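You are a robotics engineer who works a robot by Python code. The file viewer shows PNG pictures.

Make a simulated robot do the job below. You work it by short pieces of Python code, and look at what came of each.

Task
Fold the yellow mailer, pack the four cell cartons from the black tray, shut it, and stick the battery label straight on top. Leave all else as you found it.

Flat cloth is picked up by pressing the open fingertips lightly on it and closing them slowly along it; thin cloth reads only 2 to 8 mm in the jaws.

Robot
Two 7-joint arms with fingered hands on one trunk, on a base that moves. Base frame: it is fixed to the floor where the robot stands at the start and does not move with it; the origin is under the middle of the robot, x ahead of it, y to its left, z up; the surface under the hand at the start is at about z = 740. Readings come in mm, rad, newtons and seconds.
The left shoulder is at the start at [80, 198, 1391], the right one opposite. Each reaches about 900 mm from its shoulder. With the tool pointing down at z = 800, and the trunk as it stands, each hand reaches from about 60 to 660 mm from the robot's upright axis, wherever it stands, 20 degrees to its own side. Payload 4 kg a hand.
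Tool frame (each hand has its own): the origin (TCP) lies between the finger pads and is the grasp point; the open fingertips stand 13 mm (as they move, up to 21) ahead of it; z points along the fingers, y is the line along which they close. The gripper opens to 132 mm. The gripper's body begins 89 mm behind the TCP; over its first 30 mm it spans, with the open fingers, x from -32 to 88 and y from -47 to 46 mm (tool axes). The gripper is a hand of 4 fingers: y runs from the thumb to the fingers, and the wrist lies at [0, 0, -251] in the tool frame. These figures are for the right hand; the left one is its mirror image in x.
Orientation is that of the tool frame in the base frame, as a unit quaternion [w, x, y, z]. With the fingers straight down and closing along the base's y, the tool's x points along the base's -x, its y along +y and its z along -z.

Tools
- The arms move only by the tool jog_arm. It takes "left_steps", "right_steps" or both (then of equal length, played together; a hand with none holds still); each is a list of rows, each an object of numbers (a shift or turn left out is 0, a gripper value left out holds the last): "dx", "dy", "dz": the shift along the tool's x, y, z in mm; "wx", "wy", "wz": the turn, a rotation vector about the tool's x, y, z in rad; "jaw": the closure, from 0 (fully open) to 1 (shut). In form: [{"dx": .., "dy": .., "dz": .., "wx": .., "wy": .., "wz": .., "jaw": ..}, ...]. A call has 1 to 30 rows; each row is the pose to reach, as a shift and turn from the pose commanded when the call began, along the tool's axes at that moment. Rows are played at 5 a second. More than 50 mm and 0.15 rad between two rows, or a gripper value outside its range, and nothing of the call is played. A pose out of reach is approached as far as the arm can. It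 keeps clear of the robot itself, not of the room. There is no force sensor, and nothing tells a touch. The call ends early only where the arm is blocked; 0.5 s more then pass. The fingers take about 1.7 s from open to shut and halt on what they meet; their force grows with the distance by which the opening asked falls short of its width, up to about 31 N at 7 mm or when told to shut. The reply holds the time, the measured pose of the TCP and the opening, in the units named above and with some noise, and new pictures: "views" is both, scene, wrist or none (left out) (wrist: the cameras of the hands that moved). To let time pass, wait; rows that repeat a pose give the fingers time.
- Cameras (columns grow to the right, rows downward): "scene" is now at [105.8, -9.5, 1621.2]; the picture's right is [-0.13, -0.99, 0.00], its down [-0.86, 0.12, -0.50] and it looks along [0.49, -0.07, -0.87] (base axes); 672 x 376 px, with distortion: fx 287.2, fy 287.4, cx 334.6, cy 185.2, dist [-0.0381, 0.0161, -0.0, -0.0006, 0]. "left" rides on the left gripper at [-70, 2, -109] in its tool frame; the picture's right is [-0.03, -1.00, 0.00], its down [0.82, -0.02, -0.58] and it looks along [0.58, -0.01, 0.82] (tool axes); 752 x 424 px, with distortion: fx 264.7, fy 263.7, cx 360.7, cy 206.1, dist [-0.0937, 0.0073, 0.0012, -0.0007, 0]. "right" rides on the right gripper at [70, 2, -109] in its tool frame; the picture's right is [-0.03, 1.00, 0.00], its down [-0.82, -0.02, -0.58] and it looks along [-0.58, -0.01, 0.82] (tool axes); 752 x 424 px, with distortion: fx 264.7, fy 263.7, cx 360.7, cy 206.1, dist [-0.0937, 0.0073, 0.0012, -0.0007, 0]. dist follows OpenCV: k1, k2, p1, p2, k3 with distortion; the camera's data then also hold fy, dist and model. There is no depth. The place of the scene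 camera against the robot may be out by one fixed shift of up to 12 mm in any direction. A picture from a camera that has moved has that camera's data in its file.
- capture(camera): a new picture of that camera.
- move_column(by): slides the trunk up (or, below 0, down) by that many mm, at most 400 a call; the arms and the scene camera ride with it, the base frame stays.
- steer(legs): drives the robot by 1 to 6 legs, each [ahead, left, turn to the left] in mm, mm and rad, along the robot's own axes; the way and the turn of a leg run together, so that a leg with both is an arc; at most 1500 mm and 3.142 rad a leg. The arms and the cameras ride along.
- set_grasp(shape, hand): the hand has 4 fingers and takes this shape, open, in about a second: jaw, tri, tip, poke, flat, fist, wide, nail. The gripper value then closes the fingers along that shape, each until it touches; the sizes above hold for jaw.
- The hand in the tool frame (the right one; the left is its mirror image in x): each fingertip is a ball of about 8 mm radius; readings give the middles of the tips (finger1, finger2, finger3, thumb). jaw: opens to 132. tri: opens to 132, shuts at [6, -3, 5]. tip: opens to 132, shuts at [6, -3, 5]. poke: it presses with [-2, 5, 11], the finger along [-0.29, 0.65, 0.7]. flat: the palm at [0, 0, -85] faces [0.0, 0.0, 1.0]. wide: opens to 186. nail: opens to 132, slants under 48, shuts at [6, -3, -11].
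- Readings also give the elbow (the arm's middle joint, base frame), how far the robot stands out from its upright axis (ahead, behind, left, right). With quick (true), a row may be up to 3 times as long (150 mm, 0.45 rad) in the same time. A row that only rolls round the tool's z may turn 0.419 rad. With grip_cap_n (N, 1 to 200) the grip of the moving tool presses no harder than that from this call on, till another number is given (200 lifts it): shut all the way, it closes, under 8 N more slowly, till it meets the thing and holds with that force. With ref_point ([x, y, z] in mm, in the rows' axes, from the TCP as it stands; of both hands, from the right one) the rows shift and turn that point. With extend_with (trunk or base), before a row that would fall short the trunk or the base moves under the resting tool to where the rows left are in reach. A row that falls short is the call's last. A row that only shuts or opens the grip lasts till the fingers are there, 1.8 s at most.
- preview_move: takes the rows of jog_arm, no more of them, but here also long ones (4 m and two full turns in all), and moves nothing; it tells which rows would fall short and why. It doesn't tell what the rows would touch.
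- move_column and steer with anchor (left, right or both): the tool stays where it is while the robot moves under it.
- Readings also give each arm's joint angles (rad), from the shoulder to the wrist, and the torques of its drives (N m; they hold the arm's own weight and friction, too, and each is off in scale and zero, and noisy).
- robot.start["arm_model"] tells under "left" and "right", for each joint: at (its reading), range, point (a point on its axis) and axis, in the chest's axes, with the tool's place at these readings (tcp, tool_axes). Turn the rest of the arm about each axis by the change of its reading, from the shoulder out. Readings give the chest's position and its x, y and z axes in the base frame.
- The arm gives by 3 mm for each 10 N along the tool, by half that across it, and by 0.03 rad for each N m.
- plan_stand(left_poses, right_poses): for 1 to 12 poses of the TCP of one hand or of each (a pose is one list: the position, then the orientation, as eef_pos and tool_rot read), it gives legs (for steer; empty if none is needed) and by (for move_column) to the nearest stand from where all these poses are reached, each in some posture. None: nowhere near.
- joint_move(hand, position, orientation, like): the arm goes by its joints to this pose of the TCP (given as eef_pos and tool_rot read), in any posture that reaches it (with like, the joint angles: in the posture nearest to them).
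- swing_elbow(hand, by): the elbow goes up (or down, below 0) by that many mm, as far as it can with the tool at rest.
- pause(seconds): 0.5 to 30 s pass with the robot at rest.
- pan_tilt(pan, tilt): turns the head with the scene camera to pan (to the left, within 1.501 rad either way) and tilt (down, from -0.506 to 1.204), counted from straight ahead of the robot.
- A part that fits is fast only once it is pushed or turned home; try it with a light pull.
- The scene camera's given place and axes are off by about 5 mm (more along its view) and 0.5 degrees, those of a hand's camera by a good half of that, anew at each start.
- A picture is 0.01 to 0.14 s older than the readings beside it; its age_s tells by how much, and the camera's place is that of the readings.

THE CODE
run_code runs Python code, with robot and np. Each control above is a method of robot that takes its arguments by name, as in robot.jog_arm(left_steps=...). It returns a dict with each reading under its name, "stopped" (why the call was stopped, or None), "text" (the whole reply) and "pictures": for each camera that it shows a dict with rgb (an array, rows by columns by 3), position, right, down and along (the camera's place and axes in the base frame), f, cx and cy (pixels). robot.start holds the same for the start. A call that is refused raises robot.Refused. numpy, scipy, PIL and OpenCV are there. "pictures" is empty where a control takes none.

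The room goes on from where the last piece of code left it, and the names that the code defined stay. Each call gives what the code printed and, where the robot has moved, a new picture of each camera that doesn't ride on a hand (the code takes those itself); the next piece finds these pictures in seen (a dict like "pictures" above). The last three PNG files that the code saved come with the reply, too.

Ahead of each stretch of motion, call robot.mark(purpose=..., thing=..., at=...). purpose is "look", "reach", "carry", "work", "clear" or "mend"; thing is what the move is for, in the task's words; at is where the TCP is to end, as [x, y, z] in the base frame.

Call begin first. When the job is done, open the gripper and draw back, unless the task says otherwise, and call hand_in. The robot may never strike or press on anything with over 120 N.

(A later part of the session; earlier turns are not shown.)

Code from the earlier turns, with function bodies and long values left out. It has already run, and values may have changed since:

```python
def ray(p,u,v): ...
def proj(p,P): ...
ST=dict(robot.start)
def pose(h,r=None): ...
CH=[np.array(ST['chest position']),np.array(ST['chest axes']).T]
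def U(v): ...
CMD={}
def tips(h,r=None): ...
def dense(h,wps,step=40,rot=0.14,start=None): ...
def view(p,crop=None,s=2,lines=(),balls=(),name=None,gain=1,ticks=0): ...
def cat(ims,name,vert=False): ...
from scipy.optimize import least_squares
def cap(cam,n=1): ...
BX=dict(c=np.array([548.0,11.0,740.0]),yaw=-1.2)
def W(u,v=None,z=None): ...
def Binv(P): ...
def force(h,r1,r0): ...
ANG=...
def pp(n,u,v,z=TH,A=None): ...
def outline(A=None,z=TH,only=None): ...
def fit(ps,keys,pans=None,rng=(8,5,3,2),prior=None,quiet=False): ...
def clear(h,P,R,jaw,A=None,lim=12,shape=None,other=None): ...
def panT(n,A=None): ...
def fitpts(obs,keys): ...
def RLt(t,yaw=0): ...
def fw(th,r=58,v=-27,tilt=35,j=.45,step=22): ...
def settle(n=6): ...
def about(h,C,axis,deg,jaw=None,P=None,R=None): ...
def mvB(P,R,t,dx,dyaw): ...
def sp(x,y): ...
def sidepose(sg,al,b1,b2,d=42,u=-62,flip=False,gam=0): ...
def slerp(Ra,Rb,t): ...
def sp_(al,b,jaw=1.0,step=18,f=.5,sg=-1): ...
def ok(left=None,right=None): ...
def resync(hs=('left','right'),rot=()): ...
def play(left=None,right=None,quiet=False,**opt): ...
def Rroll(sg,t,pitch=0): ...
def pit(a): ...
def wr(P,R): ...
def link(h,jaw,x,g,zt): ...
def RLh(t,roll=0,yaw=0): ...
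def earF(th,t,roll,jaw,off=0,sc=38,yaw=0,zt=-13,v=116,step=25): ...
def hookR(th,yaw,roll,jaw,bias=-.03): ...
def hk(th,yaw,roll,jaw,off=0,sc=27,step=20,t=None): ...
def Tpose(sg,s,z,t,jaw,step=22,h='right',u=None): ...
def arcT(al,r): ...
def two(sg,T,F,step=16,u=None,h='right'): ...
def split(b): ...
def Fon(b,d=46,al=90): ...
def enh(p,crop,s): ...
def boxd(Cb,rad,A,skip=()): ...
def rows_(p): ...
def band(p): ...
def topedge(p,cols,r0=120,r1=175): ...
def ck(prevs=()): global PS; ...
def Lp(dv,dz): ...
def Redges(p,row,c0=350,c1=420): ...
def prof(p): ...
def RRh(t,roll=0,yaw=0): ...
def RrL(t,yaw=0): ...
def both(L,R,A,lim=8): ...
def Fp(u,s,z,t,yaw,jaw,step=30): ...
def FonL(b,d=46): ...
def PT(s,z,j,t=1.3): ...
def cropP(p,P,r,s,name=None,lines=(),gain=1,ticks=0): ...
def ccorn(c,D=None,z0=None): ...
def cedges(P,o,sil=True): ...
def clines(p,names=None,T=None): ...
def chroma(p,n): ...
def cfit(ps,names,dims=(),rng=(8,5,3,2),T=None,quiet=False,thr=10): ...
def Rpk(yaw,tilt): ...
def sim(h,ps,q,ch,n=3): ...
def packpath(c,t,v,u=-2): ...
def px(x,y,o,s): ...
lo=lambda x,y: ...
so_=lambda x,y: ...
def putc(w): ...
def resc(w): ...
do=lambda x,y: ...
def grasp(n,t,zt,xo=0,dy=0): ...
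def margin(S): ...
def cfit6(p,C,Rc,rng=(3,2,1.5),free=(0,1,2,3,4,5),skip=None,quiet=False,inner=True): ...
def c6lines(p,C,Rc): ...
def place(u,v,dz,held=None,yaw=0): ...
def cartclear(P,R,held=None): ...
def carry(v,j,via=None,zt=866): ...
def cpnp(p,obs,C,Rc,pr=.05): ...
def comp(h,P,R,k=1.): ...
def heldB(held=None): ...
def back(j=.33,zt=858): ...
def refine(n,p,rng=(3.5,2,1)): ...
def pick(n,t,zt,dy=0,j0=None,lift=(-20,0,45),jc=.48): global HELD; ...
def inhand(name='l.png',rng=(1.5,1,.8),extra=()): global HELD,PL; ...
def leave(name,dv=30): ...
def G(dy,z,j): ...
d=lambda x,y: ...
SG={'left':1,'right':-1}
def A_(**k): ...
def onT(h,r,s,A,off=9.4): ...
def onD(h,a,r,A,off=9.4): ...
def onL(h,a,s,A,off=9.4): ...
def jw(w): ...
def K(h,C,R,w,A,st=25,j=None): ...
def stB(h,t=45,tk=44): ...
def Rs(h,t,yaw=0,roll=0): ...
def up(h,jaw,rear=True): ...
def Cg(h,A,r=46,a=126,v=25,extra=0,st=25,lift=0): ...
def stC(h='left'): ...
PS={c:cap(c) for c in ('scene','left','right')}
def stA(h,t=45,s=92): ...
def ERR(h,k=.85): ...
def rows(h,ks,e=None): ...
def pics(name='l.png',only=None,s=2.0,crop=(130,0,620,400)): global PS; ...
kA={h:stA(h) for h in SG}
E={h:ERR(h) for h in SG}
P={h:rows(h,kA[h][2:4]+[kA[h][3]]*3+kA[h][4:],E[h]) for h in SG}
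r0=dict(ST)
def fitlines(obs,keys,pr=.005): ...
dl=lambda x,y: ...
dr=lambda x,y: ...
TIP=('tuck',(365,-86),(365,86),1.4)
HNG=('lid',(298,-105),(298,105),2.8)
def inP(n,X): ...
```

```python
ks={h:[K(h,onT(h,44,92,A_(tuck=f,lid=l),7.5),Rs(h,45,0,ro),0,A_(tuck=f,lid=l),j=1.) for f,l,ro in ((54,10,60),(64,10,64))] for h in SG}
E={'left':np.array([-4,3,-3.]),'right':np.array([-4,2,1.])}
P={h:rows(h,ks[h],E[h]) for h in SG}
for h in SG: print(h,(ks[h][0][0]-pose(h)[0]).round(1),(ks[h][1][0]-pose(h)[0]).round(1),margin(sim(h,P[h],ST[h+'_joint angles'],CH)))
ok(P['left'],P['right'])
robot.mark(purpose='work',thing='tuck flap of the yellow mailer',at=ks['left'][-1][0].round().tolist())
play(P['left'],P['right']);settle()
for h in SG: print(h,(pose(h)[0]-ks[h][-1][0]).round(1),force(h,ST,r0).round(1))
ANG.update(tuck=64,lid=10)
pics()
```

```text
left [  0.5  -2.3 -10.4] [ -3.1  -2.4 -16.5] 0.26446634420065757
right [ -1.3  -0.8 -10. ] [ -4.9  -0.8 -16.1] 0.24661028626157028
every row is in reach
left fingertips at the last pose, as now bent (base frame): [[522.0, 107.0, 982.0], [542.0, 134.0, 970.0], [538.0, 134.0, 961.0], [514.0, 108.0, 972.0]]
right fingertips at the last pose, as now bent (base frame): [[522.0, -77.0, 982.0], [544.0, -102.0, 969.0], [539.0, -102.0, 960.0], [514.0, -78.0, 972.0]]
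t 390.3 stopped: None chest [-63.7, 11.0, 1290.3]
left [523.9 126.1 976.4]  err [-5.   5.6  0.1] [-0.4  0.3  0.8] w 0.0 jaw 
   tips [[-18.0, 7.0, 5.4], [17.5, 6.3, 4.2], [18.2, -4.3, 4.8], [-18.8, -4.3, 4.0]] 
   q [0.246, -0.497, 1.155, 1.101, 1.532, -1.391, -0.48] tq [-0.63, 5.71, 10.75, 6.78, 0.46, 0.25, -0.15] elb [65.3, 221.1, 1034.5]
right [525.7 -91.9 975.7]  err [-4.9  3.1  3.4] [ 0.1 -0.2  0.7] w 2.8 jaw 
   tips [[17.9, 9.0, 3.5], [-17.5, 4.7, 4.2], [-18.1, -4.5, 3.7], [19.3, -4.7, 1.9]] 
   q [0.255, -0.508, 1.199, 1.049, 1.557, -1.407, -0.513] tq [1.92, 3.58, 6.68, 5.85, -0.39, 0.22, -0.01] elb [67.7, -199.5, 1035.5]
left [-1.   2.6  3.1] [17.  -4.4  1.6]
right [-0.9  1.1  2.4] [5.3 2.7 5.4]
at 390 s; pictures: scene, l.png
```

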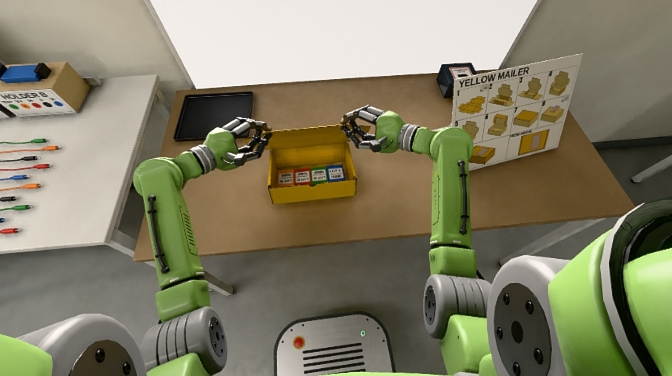

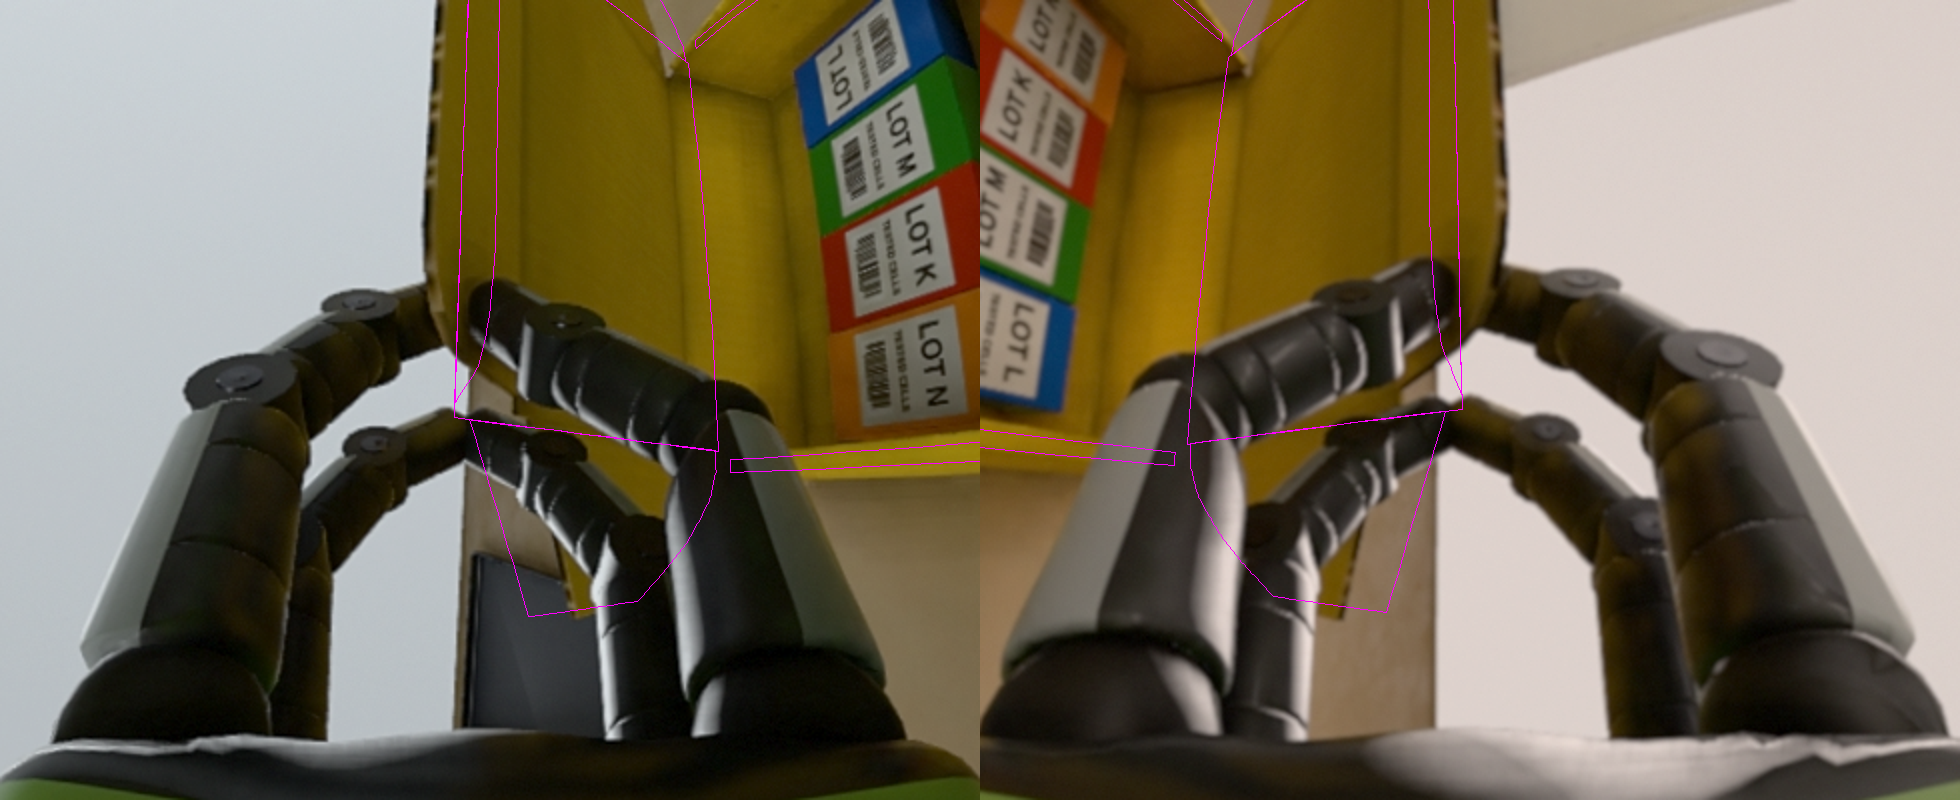

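```python
view(PS['scene'],(230,90,400,230),7,ticks=10,name='s.png')
BX['c']=BX['c']+[25,0,0]
LH=('back',(149.5,-110),(149.5,110),2.8)
fitlines([(PS['left'],dl(438,80),*TIP),(PS['left'],dl(430,220),*TIP),(PS['right'],dr(1497,80),*TIP),(PS['right'],dr(1502,220),*TIP),
(PS['left'],dl(522,150),*HNG),(PS['right'],dr(1403,150),*HNG),(PS['left'],dl(566,570),'dustL',(269,172.7),(292,110),1.4),(PS['right'],dr(1350,570),'dustR',(269,-172.7),(292,-110),1.4),
(PS['left'],dl(671,120),*LH),(PS['left'],dl(680,330),*LH),(PS['right'],dr(1243,120),*LH),(PS['right'],dr(1232,330),*LH)],['lid','tuck','x','yaw'])
for h in SG: print(h,inP('tuck',tips(h)).round(1))
cat([view(PS[h],(130,0,620,400),2,outline(z=1.4,only=['tuck','lid','dustL','dustR','front','spL','spR','back']),gain=1.3) for h in ('left','right')],'l.png')
view(PS['scene'],(230,90,400,230),7,outline(only=['front','lid','tuck','spL','spR']),ticks=10,name='s.png')
```

```text
{'lid': np.float64(25.9), 'tuck': np.float64(21.5), 'x': np.float64(513.4), 'yaw': np.float64(0.7)} [-0.4  0.1  0.6 -0.2  0.3  2.3  0.6 -1.2 -1.4  1.3 -1.4  2.2]
left [[335.7  94.4  -8.5]
 [312.8 120.5 -16. ]
 [308.2 120.5  -6.3]
 [333.2  94.7   2.6]]
right [[ 337.8  -92.    -8.5]
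 [ 312.2 -116.3  -13.7]
 [ 308.9 -117.1   -5.1]
 [ 334.9  -92.2    5. ]]
at 390 s; pictures: l.png, s.png
```

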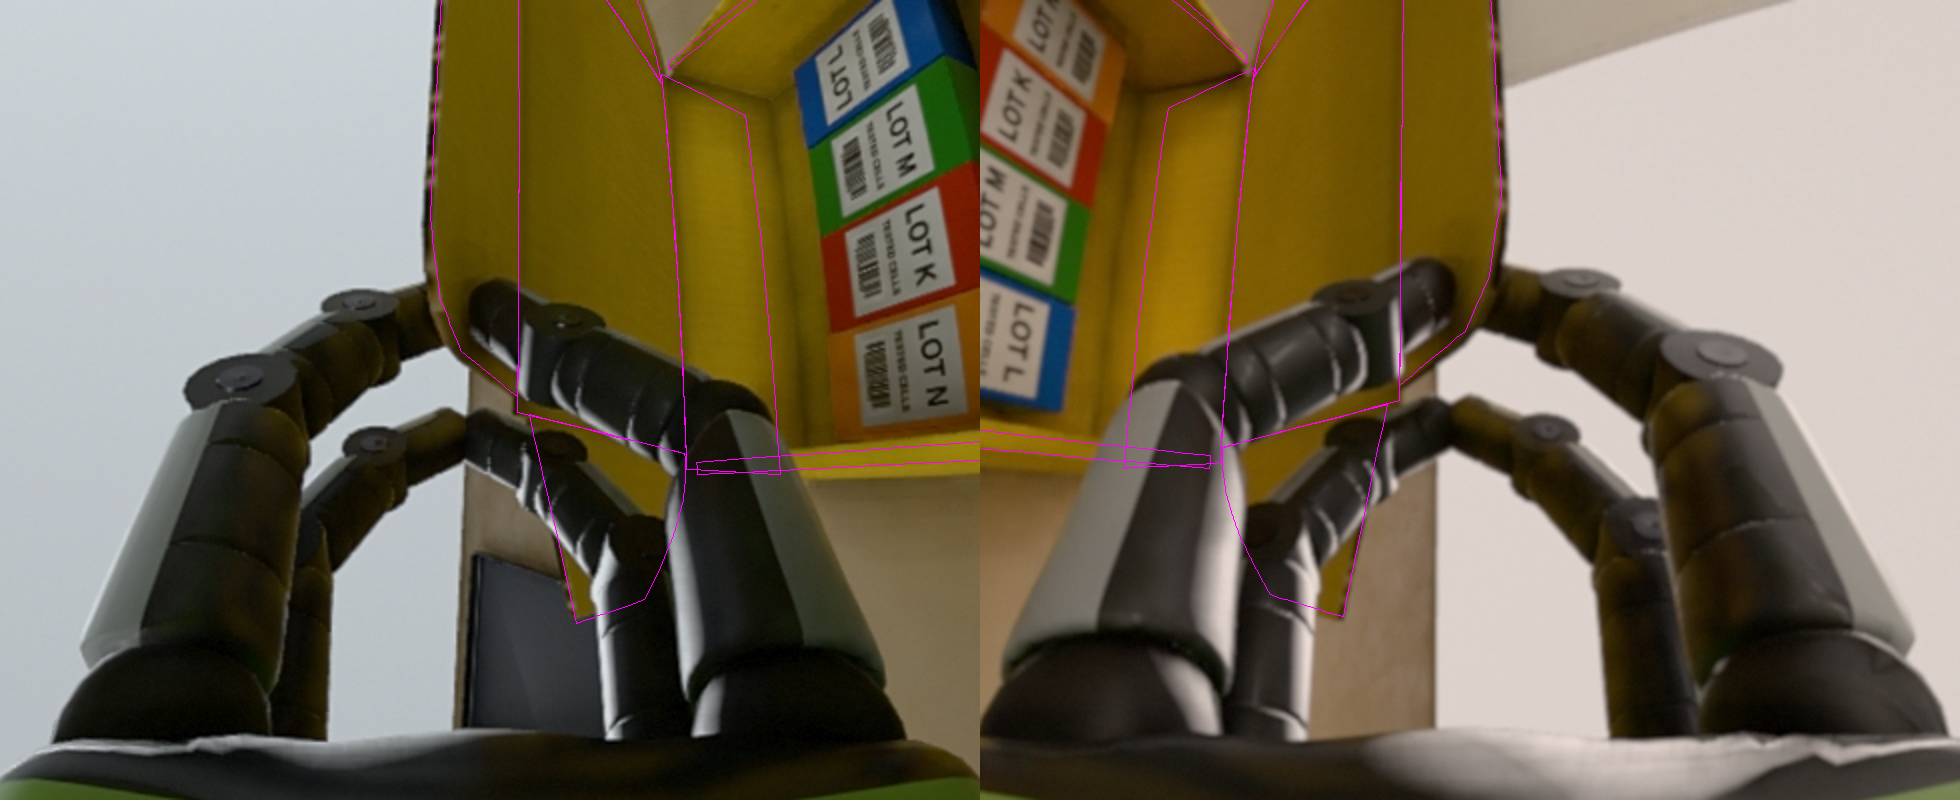

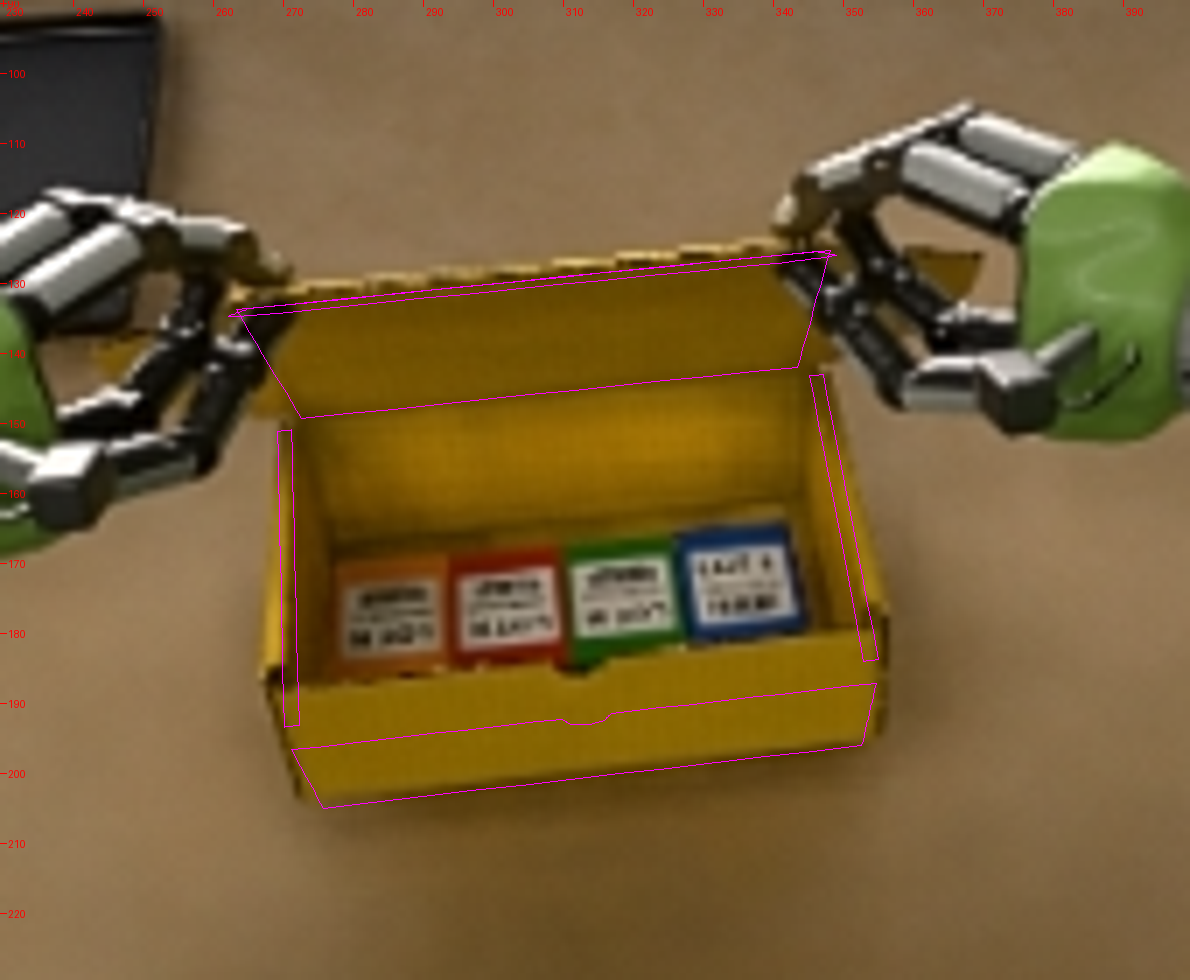

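```python
BX['c']=np.array([494.2,15.,740.]);BX['yaw']=.45
def KT(h,f,l,ro,r=42.5,dz=0,st=25): 
    A=A_(tuck=f,lid=l);return K(h,onT(h,r,93,A,7.5)+[0,0,dz],Rs(h,45,0,ro),0,A,st,j=1.)
ks={h:[KT(h,20,17,64,dz=-3,st=4),KT(h,21,8,66,dz=-3,st=12),KT(h,22,0,70,dz=-3,st=12)] for h in SG}
E={'left':np.array([-3.5,4,-3.]),'right':np.array([-4,2.5,1.])}
P={h:rows(h,ks[h],E[h]) for h in SG}
for h in SG: print(h,[(k[0]-pose(h)[0]).round(1) for k in ks[h]],len(P[h]),clear(h,*ks[h][-1][:3],ks[h][-1][4],10))
ok(P['left'],P['right'])
robot.mark(purpose='mend',thing='yellow mailer',at=ks['left'][-1][0].round().tolist())
play(P['left'],P['right'],grip_cap_n=200);settle()
for h in SG: print(h,(pose(h)[0]-ks[h][-1][0]).round(1))
ANG.update(tuck=22,lid=0)
pics();view(PS['scene'],(230,80,400,230),7,outline(only=['front','lid','tuck','spL','spR']),ticks=10,name='s.png')
```

```text
left [array([ 5.1, -1.6,  8.5]), array([34.2, -1.3, 14.1]), array([60.8, -1.1, 15.5])] 10 ['tuck:F-d(out) -4', 'tuck:T-d(in) -6']
right [array([ 5. , -2.1,  9.2]), array([34.1, -1.9, 14.8]), array([60.7, -1.6, 16.2])] 10 ['tuck:F+d(out) -4', 'tuck:T+d(in) -6']
every row is in reach
left fingertips at the last pose, as now bent (base frame): [[580.0, 109.0, 1000.0], [602.0, 136.0, 990.0], [598.0, 136.0, 981.0], [574.0, 109.0, 989.0]]
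right fingertips at the last pose, as now bent (base frame): [[580.0, -77.0, 1001.0], [604.0, -102.0, 989.0], [600.0, -102.0, 980.0], [574.0, -78.0, 989.0]]
t 392.9 stopped: None chest [-58.5, 10.6, 1289.2]
left [585.4 126.4 989. ]  err [-2.8  5.4 -5.9] [-0.2  0.7  0.9] w 0.0 jaw 
   tips [[-18.0, 7.0, 5.4], [17.5, 5.3, 4.1], [18.2, -4.3, 4.8], [-18.8, -4.3, 4.0]] 
   q [0.215, -0.26, 1.044, 0.965, 1.55, -1.297, -0.604] tq [0.44, 11.25, 14.85, 8.89, 1.36, 1.3, -0.08] elb [114.1, 231.7, 1035.9]
right [586.3 -92.3 989.3]  err [-4.1  3.7 -1.6] [-0.   0.4  0.4] w 2.5 jaw 
   tips [[18.4, 7.1, 4.0], [-17.5, 4.7, 4.2], [-18.4, -3.5, 3.7], [19.3, -4.7, 1.9]] 
   q [0.222, -0.262, 1.08, 0.913, 1.576, -1.312, -0.637] tq [2.46, 6.99, 9.3, 9.18, 0.59, 0.41, -0.07] elb [118.1, -209.0, 1039.5]
left [ 0.7  1.4 -2.9]
right [-0.1  1.2 -2.6]
at 393 s; pictures: scene, l.png, s.png
```

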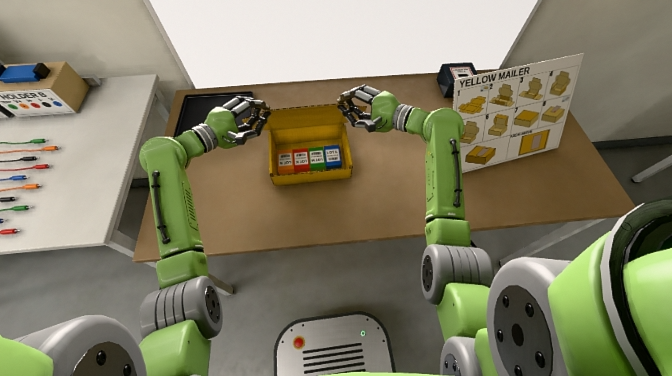

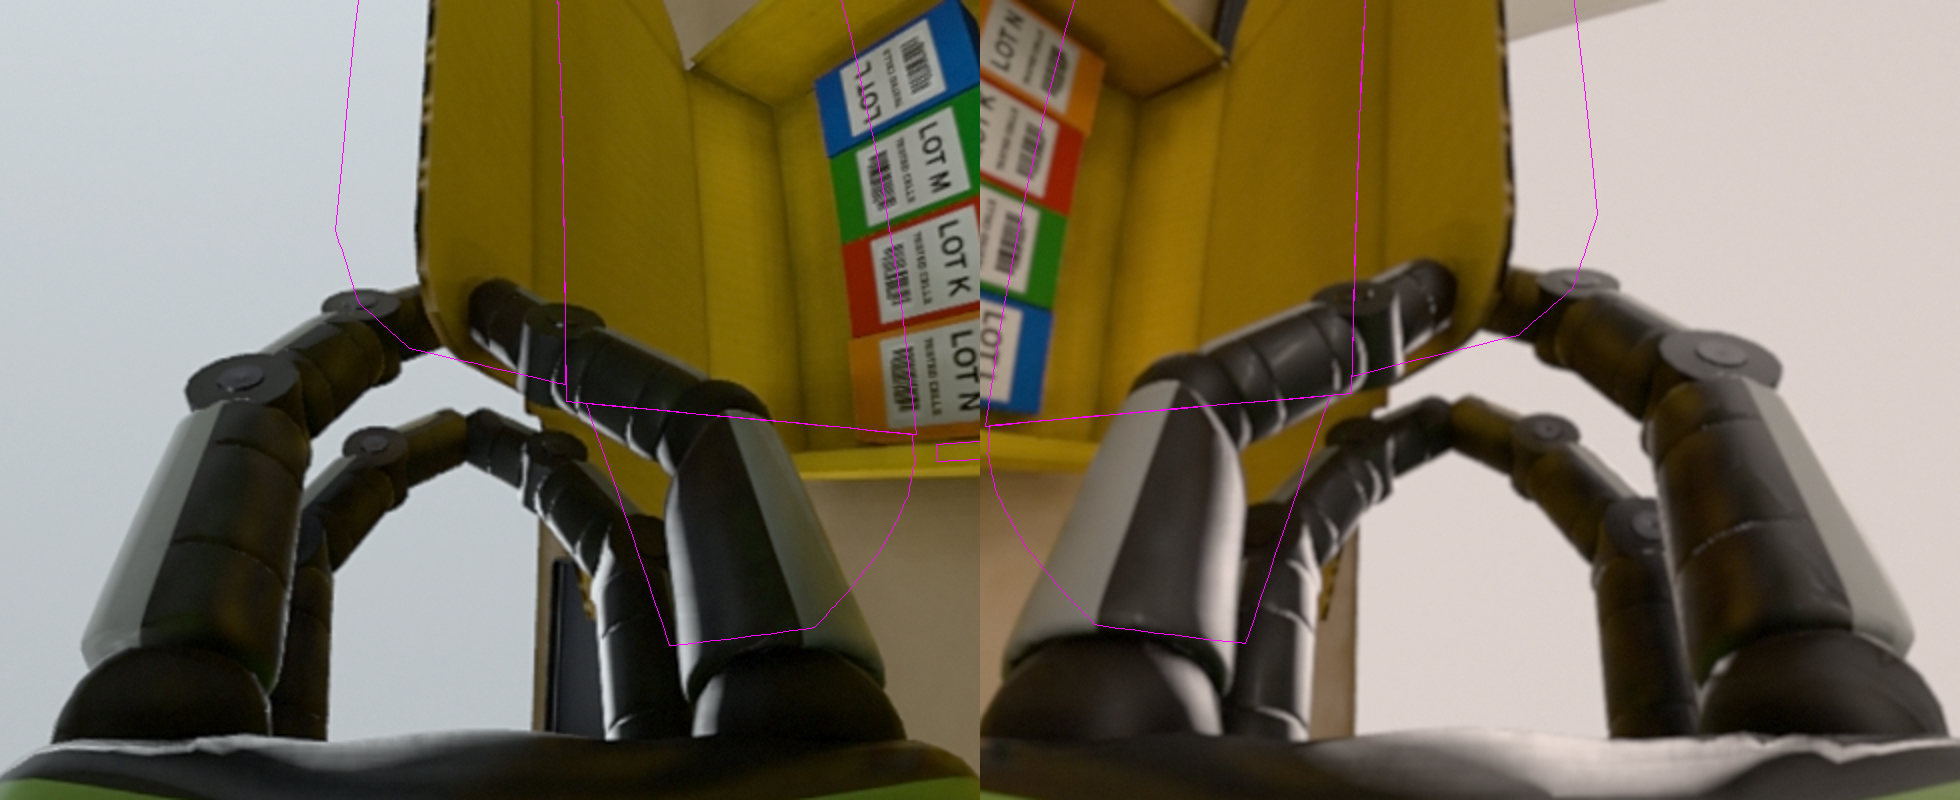

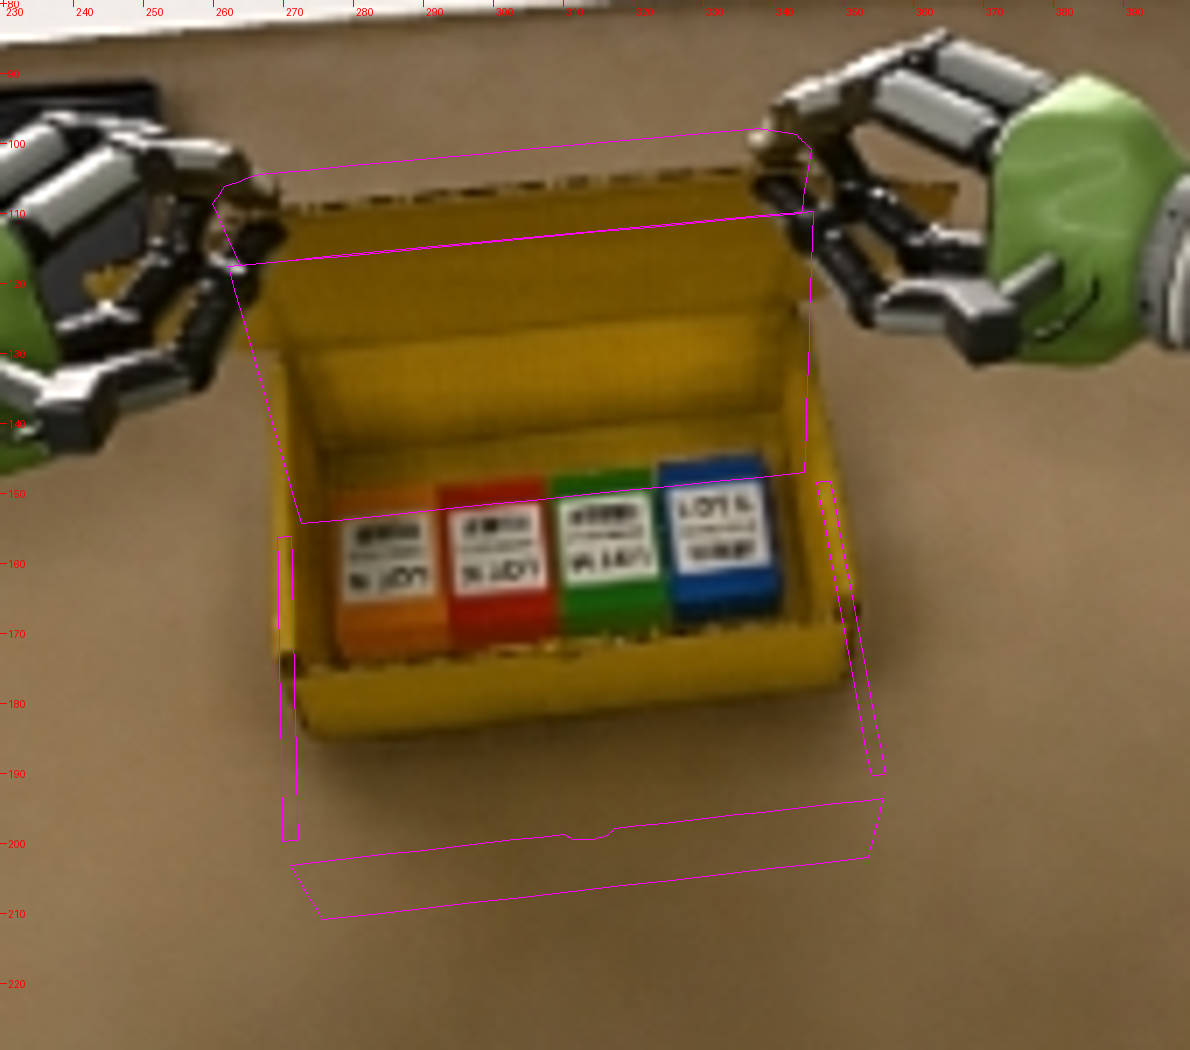

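```python
BX['c']=np.array([570.,15.,740.]);ANG.update(lid=26,tuck=22)
sc=lambda x,y:px(x,y,(230,80),7)
FT=('front',(-150,-117),(-150,117),1.4);FB=('front',(-76,-117),(-76,117),0)
fitlines([(PS['left'],dl(427,80),*TIP),(PS['left'],dl(420,220),*TIP),(PS['right'],dr(1502,80),*TIP),(PS['right'],dr(1510,220),*TIP),
(PS['left'],dl(534,150),*HNG),(PS['right'],dr(1389,150),*HNG),
(PS['left'],dl(694,120),*LH),(PS['left'],dl(707,330),*LH),(PS['right'],dr(1219,120),*LH),(PS['right'],dr(1200,330),*LH),
(PS['scene'],sc(340,666),*FT),(PS['scene'],sc(800,626),*FT),(PS['scene'],sc(340,738),*FB),(PS['scene'],sc(800,692),*FB),
(PS['left'],dl(775,150),'base',(76,-100),(76,100),2.8),(PS['right'],dr(1135,150),'base',(76,-100),(76,100),2.8)],['lid','tuck','x','yaw','back','front'])
for h in SG: print(h,inP('tuck',tips(h)).round(1))
cat([view(PS[h],(130,0,620,400),2,outline(z=1.4,only=['tuck','lid','dustL','dustR','front','spL','spR','back']),gain=1.3) for h in ('left','right')],'l.png')
view(PS['scene'],(230,80,400,230),7,outline(only=['front','lid','tuck','spL','spR']),ticks=10,name='s.png')
```

```text
{'lid': np.float64(88.2), 'tuck': np.float64(-14.3), 'x': np.float64(588.1), 'yaw': np.float64(-0.7), 'back': np.float64(1.4), 'front': np.float64(78.6)} [ 0.  -0.5  5.   6.7 -2.4  0.2 -0.1  0.1 -3.2 -0.5  0.1 -0.1 -1.1 -0.6  4.3  1.3]
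left [[360.8  94.6 183.2]
 [356.3 121.4 160.2]
 [346.7 121.3 160.3]
 [349.8  94.8 186. ]]
right [[ 361.9  -91.7  182.1]
 [ 357.2 -116.3  156.2]
 [ 349.  -117.3  156.7]
 [ 350.4  -92.7  185.3]]
at 393 s; pictures: l.png, s.png
```

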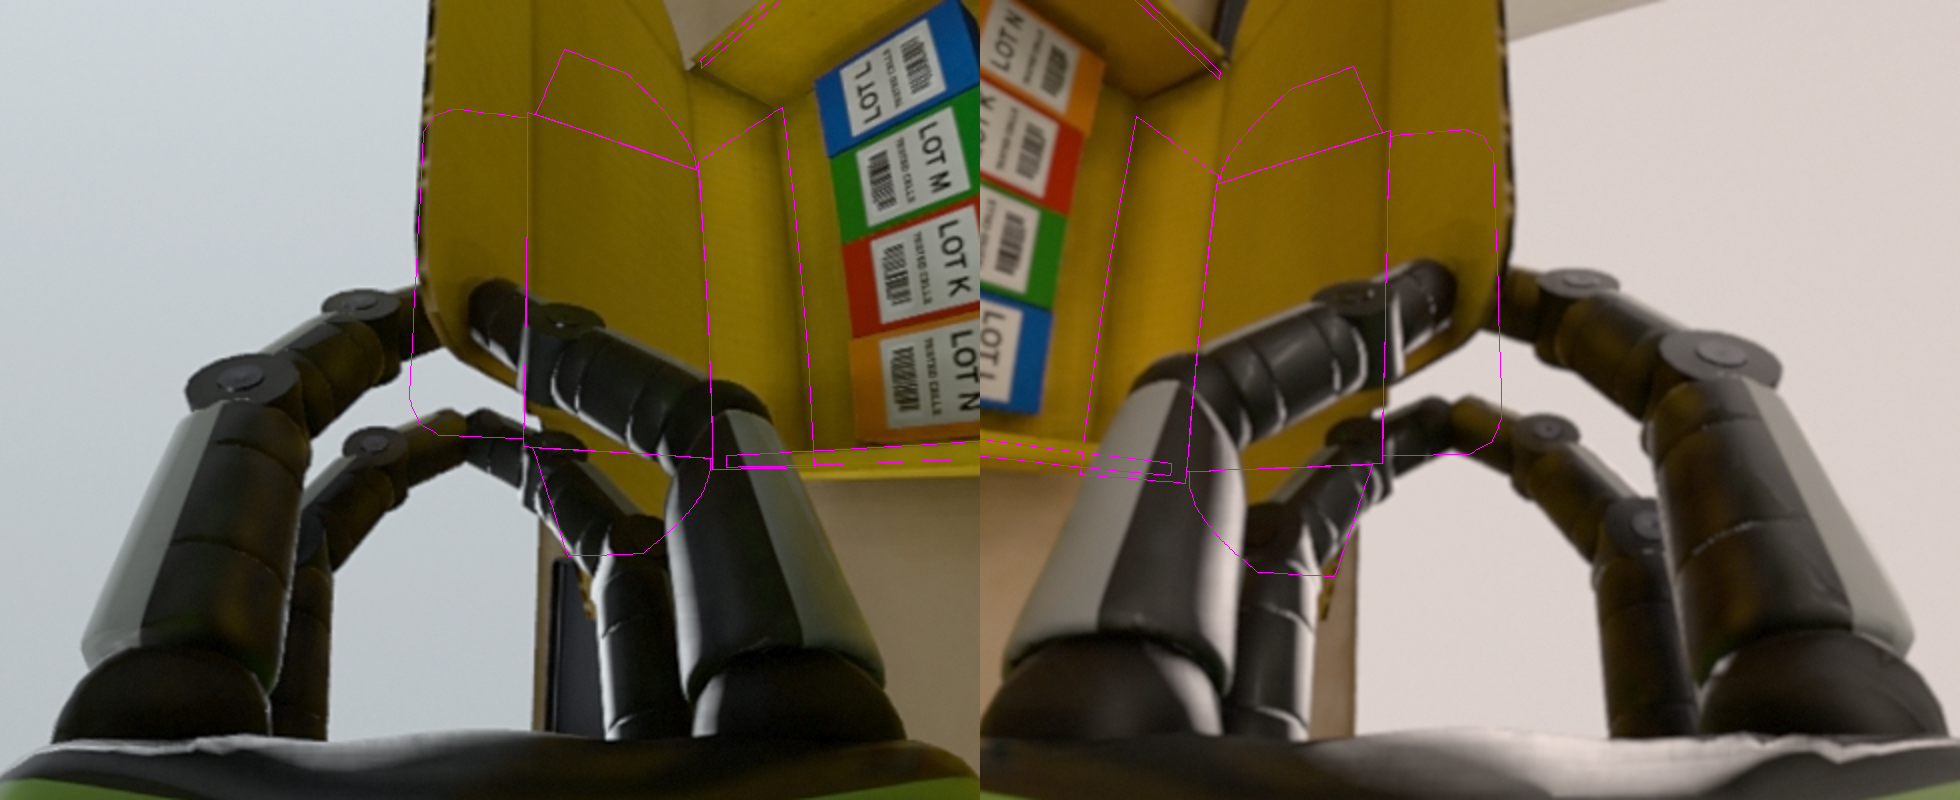

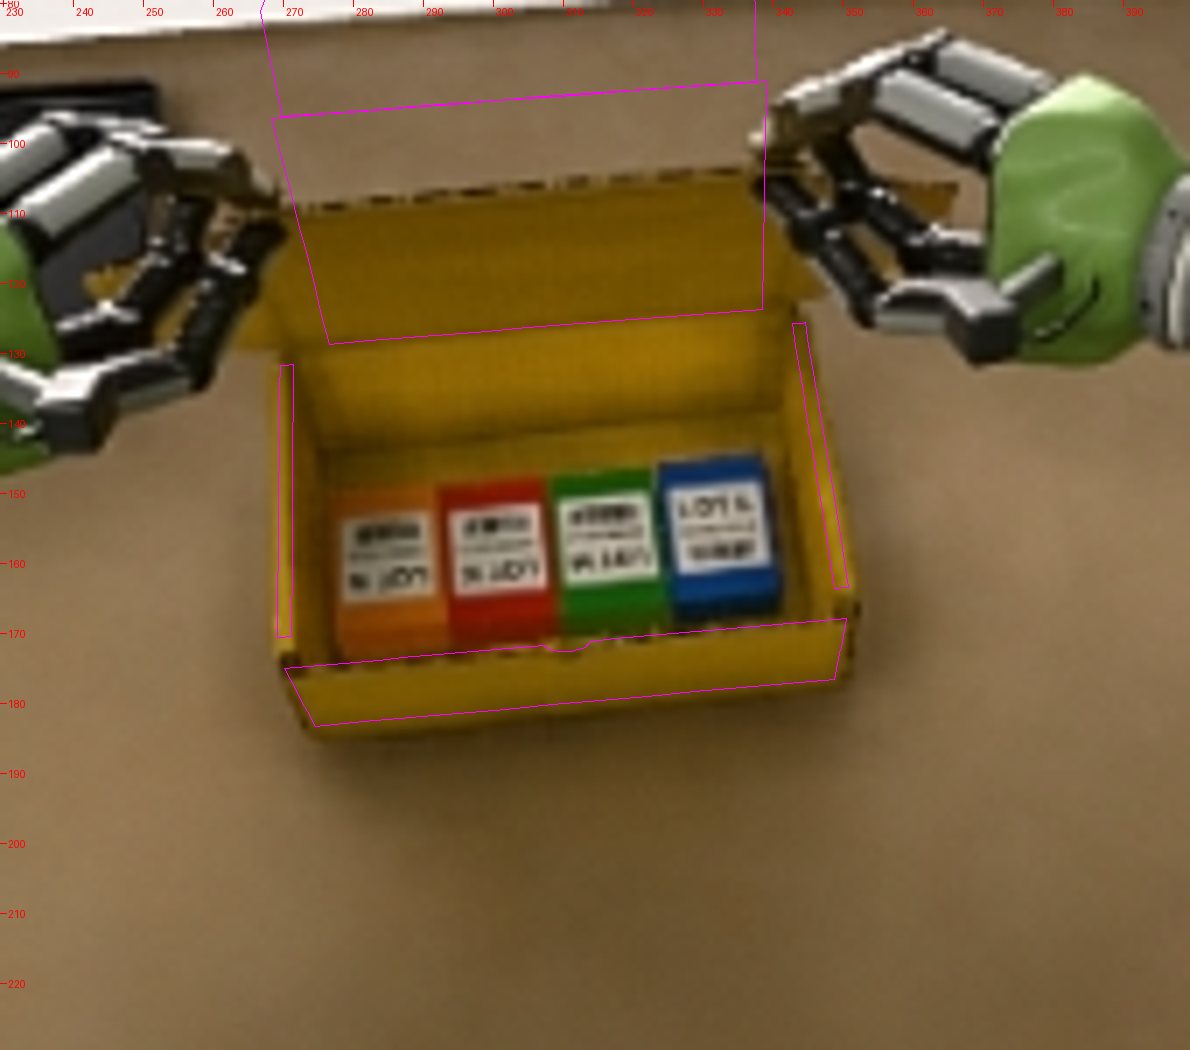

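```python
BX['c']=np.array([585.,15.,740.]);BX['yaw']=0;ANG.update(lid=26,tuck=22,back=86,front=82)
ob=[(PS['left'],dl(427,80),*TIP),(PS['left'],dl(420,220),*TIP),(PS['right'],dr(1502,80),*TIP),(PS['right'],dr(1510,220),*TIP),
(PS['left'],dl(534,150),*HNG),(PS['right'],dr(1389,150),*HNG),
(PS['left'],dl(694,120),*LH),(PS['left'],dl(707,330),*LH),(PS['right'],dr(1219,120),*LH),(PS['right'],dr(1200,330),*LH),
(PS['scene'],sc(340,666),*FT),(PS['scene'],sc(800,626),*FT),(PS['scene'],sc(340,738),*FB),(PS['scene'],sc(800,692),*FB),
(PS['left'],dl(775,150),'base',(76,-100),(76,100),2.8),(PS['right'],dr(1135,150),'base',(76,-100),(76,100),2.8)]
fitlines(ob,['lid','tuck','x','yaw'])
for h in SG: print(h,inP('tuck',tips(h)).round(1))
cat([view(PS[h],(130,0,620,400),2,outline(z=1.4,only=['tuck','lid','dustL','dustR','front','spL','spR','back']),gain=1.3) for h in ('left','right')],'l.png')
view(PS['scene'],(230,80,400,230),7,outline(only=['front','lid','tuck','spL','spR','back']),ticks=10,name='s.png')
```

```text
{'lid': np.float64(24.1), 'tuck': np.float64(18.7), 'x': np.float64(591.3), 'yaw': np.float64(1.1)} [-0.2 -0.2  0.1  0.3 -0.8  0.8 -0.7  2.  -0.4  0.2 -1.4 -3.2 -1.1 -2.3  1.1  1.1]
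left [[357.6  94.9   4.3]
 [335.9 121.   -6.3]
 [330.2 121.    1.5]
 [353.2  95.3  14.9]]
right [[ 361.   -91.3    7.3]
 [ 337.9 -116.6   -3.6]
 [ 333.4 -117.6    3.3]
 [ 356.8  -92.1   18.5]]
at 393 s; pictures: l.png, s.png
```

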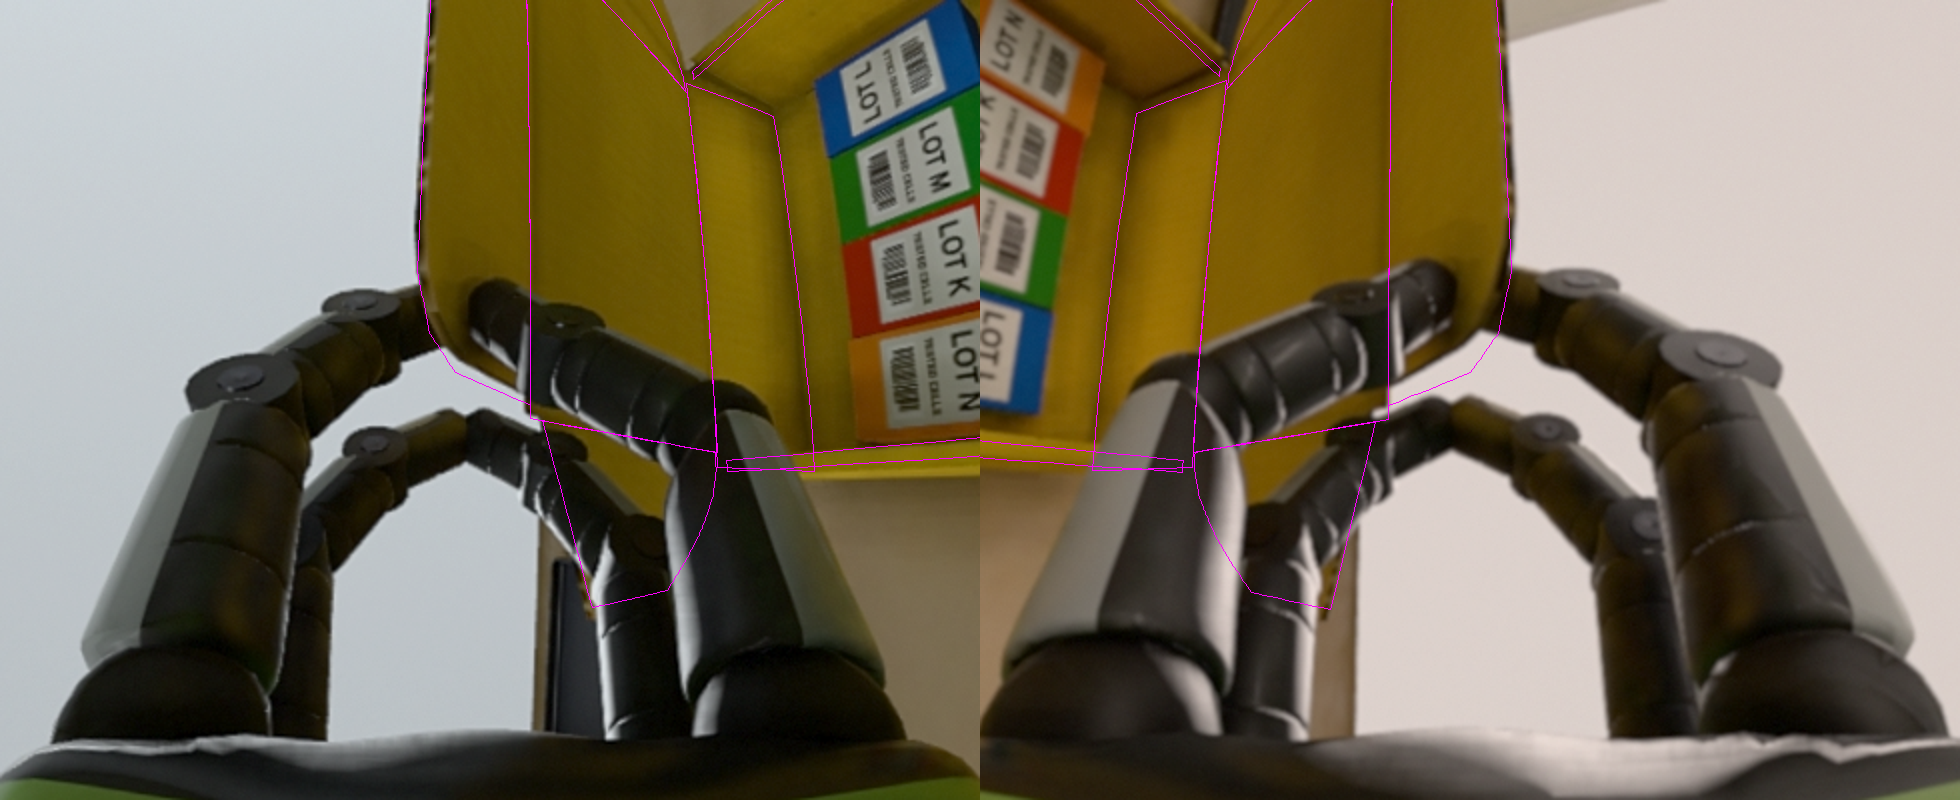

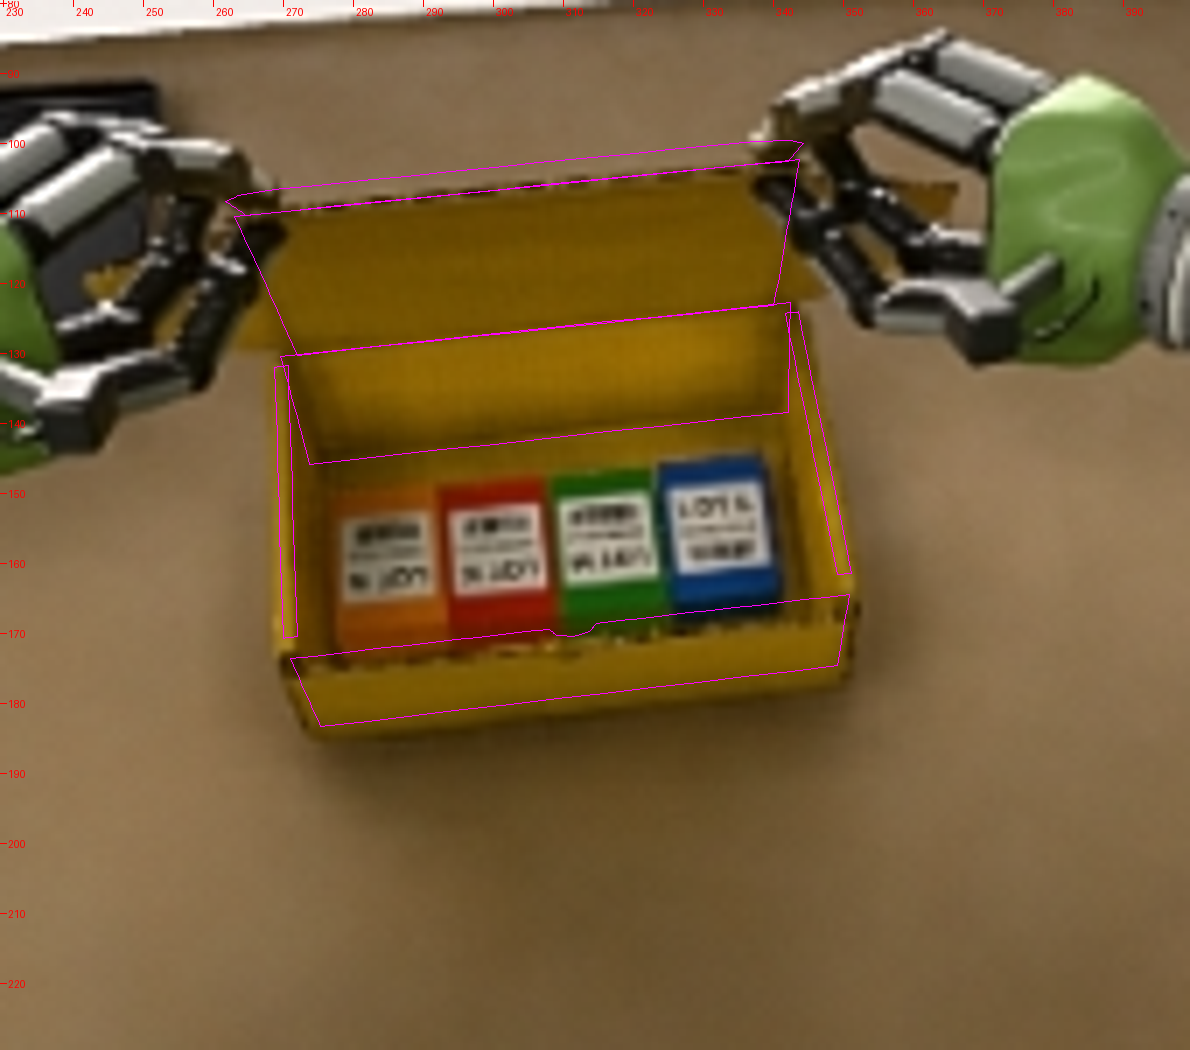

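```python
PSb=dict(PS)
obs=[(PS['left'],dl(690,68),('back',149.5,-116,2.8)),(PS['left'],dl(526,407),('lid',298,110,1.4)),(PS['left'],dl(593,619),('dustL',269,172.7,1.4)),(PS['left'],dl(773,107),('base',74.6,-113,2.8)),
(PS['right'],dr(1226,66),('back',149.5,116,2.8)),(PS['right'],dr(1388,403),('lid',298,-110,1.4)),(PS['right'],dr(1324,620),('dustR',269,-172.7,1.4)),(PS['right'],dr(1143,100),('base',74.6,113,2.8)),
(PS['scene'],sc(286,671),('front',-150,117.7,1.4)),(PS['scene'],sc(855,620),('front',-150,-117.7,1.4)),(PS['scene'],sc(312,740),('front',-76,119,0)),(PS['scene'],sc(846,686),('front',-76,-119,0))]
fitpts(obs,['x','y','z','yaw','tilt','lid'])
fitlines(ob[:4],['tuck'])
print([(proj(p,W(pp(*m)))[0]-uv).round(1) for p,uv,m in obs])
print('bottom edges',W(pp('base',-76,0,0)).round(1),W(pp('base',76,0,0)).round(1),'hinge',W(pp('lid',149.5,0,1.4)).round(1),W(pp('lid',298,0,1.4)).round(1))
for h in SG: print(h,inP('tuck',tips(h)).round(1))
cat([view(PS[h],(130,0,620,400),2,outline(z=1.4,only=['tuck','lid','dustL','dustR','front','spL','spR','back']),gain=1.3) for h in ('left','right')],'l.png')
view(PS['scene'],(230,80,400,230),7,outline(only=['front','lid','tuck','spL','spR','back']),ticks=10,name='s.png')
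```

```text
{'x': np.float64(584.8), 'y': np.float64(15.8), 'z': np.float64(731.2), 'yaw': np.float64(0.2), 'tilt': np.float64(3.2), 'lid': np.float64(23.3)} 3.6
{'tuck': np.float64(21.1)} [ 0.7  0.7 -0.8 -0.7]
[array([-0.8, -2.3]), array([1.5, 2.9]), array([-0.4,  0.4]), array([ 0.7, -0.1]), array([ 1.2, -0.5]), array([-0.1,  1.1]), array([0.7, 0.2]), array([-1.2,  3.6]), array([-0.2,  1. ]), array([-0.8, -0.1]), array([ 0.1, -0.1]), array([-0.9, -0.4])]
bottom edges [509.   15.4 742.7] [660.8  16.1 751.1] hinge [661.7  16.2 826. ] [604.8  16.2 963.2]
left [[340.7  93.6  -5.5]
 [318.5 120.  -14. ]
 [313.5 120.   -5.8]
 [337.3  93.9   5.4]]
right [[ 342.3  -92.7   -4.6]
 [ 318.  -117.7  -13.7]
 [ 314.2 -118.7   -6.5]
 [ 339.   -93.6    7. ]]
at 393 s; pictures: l.png, s.png
```

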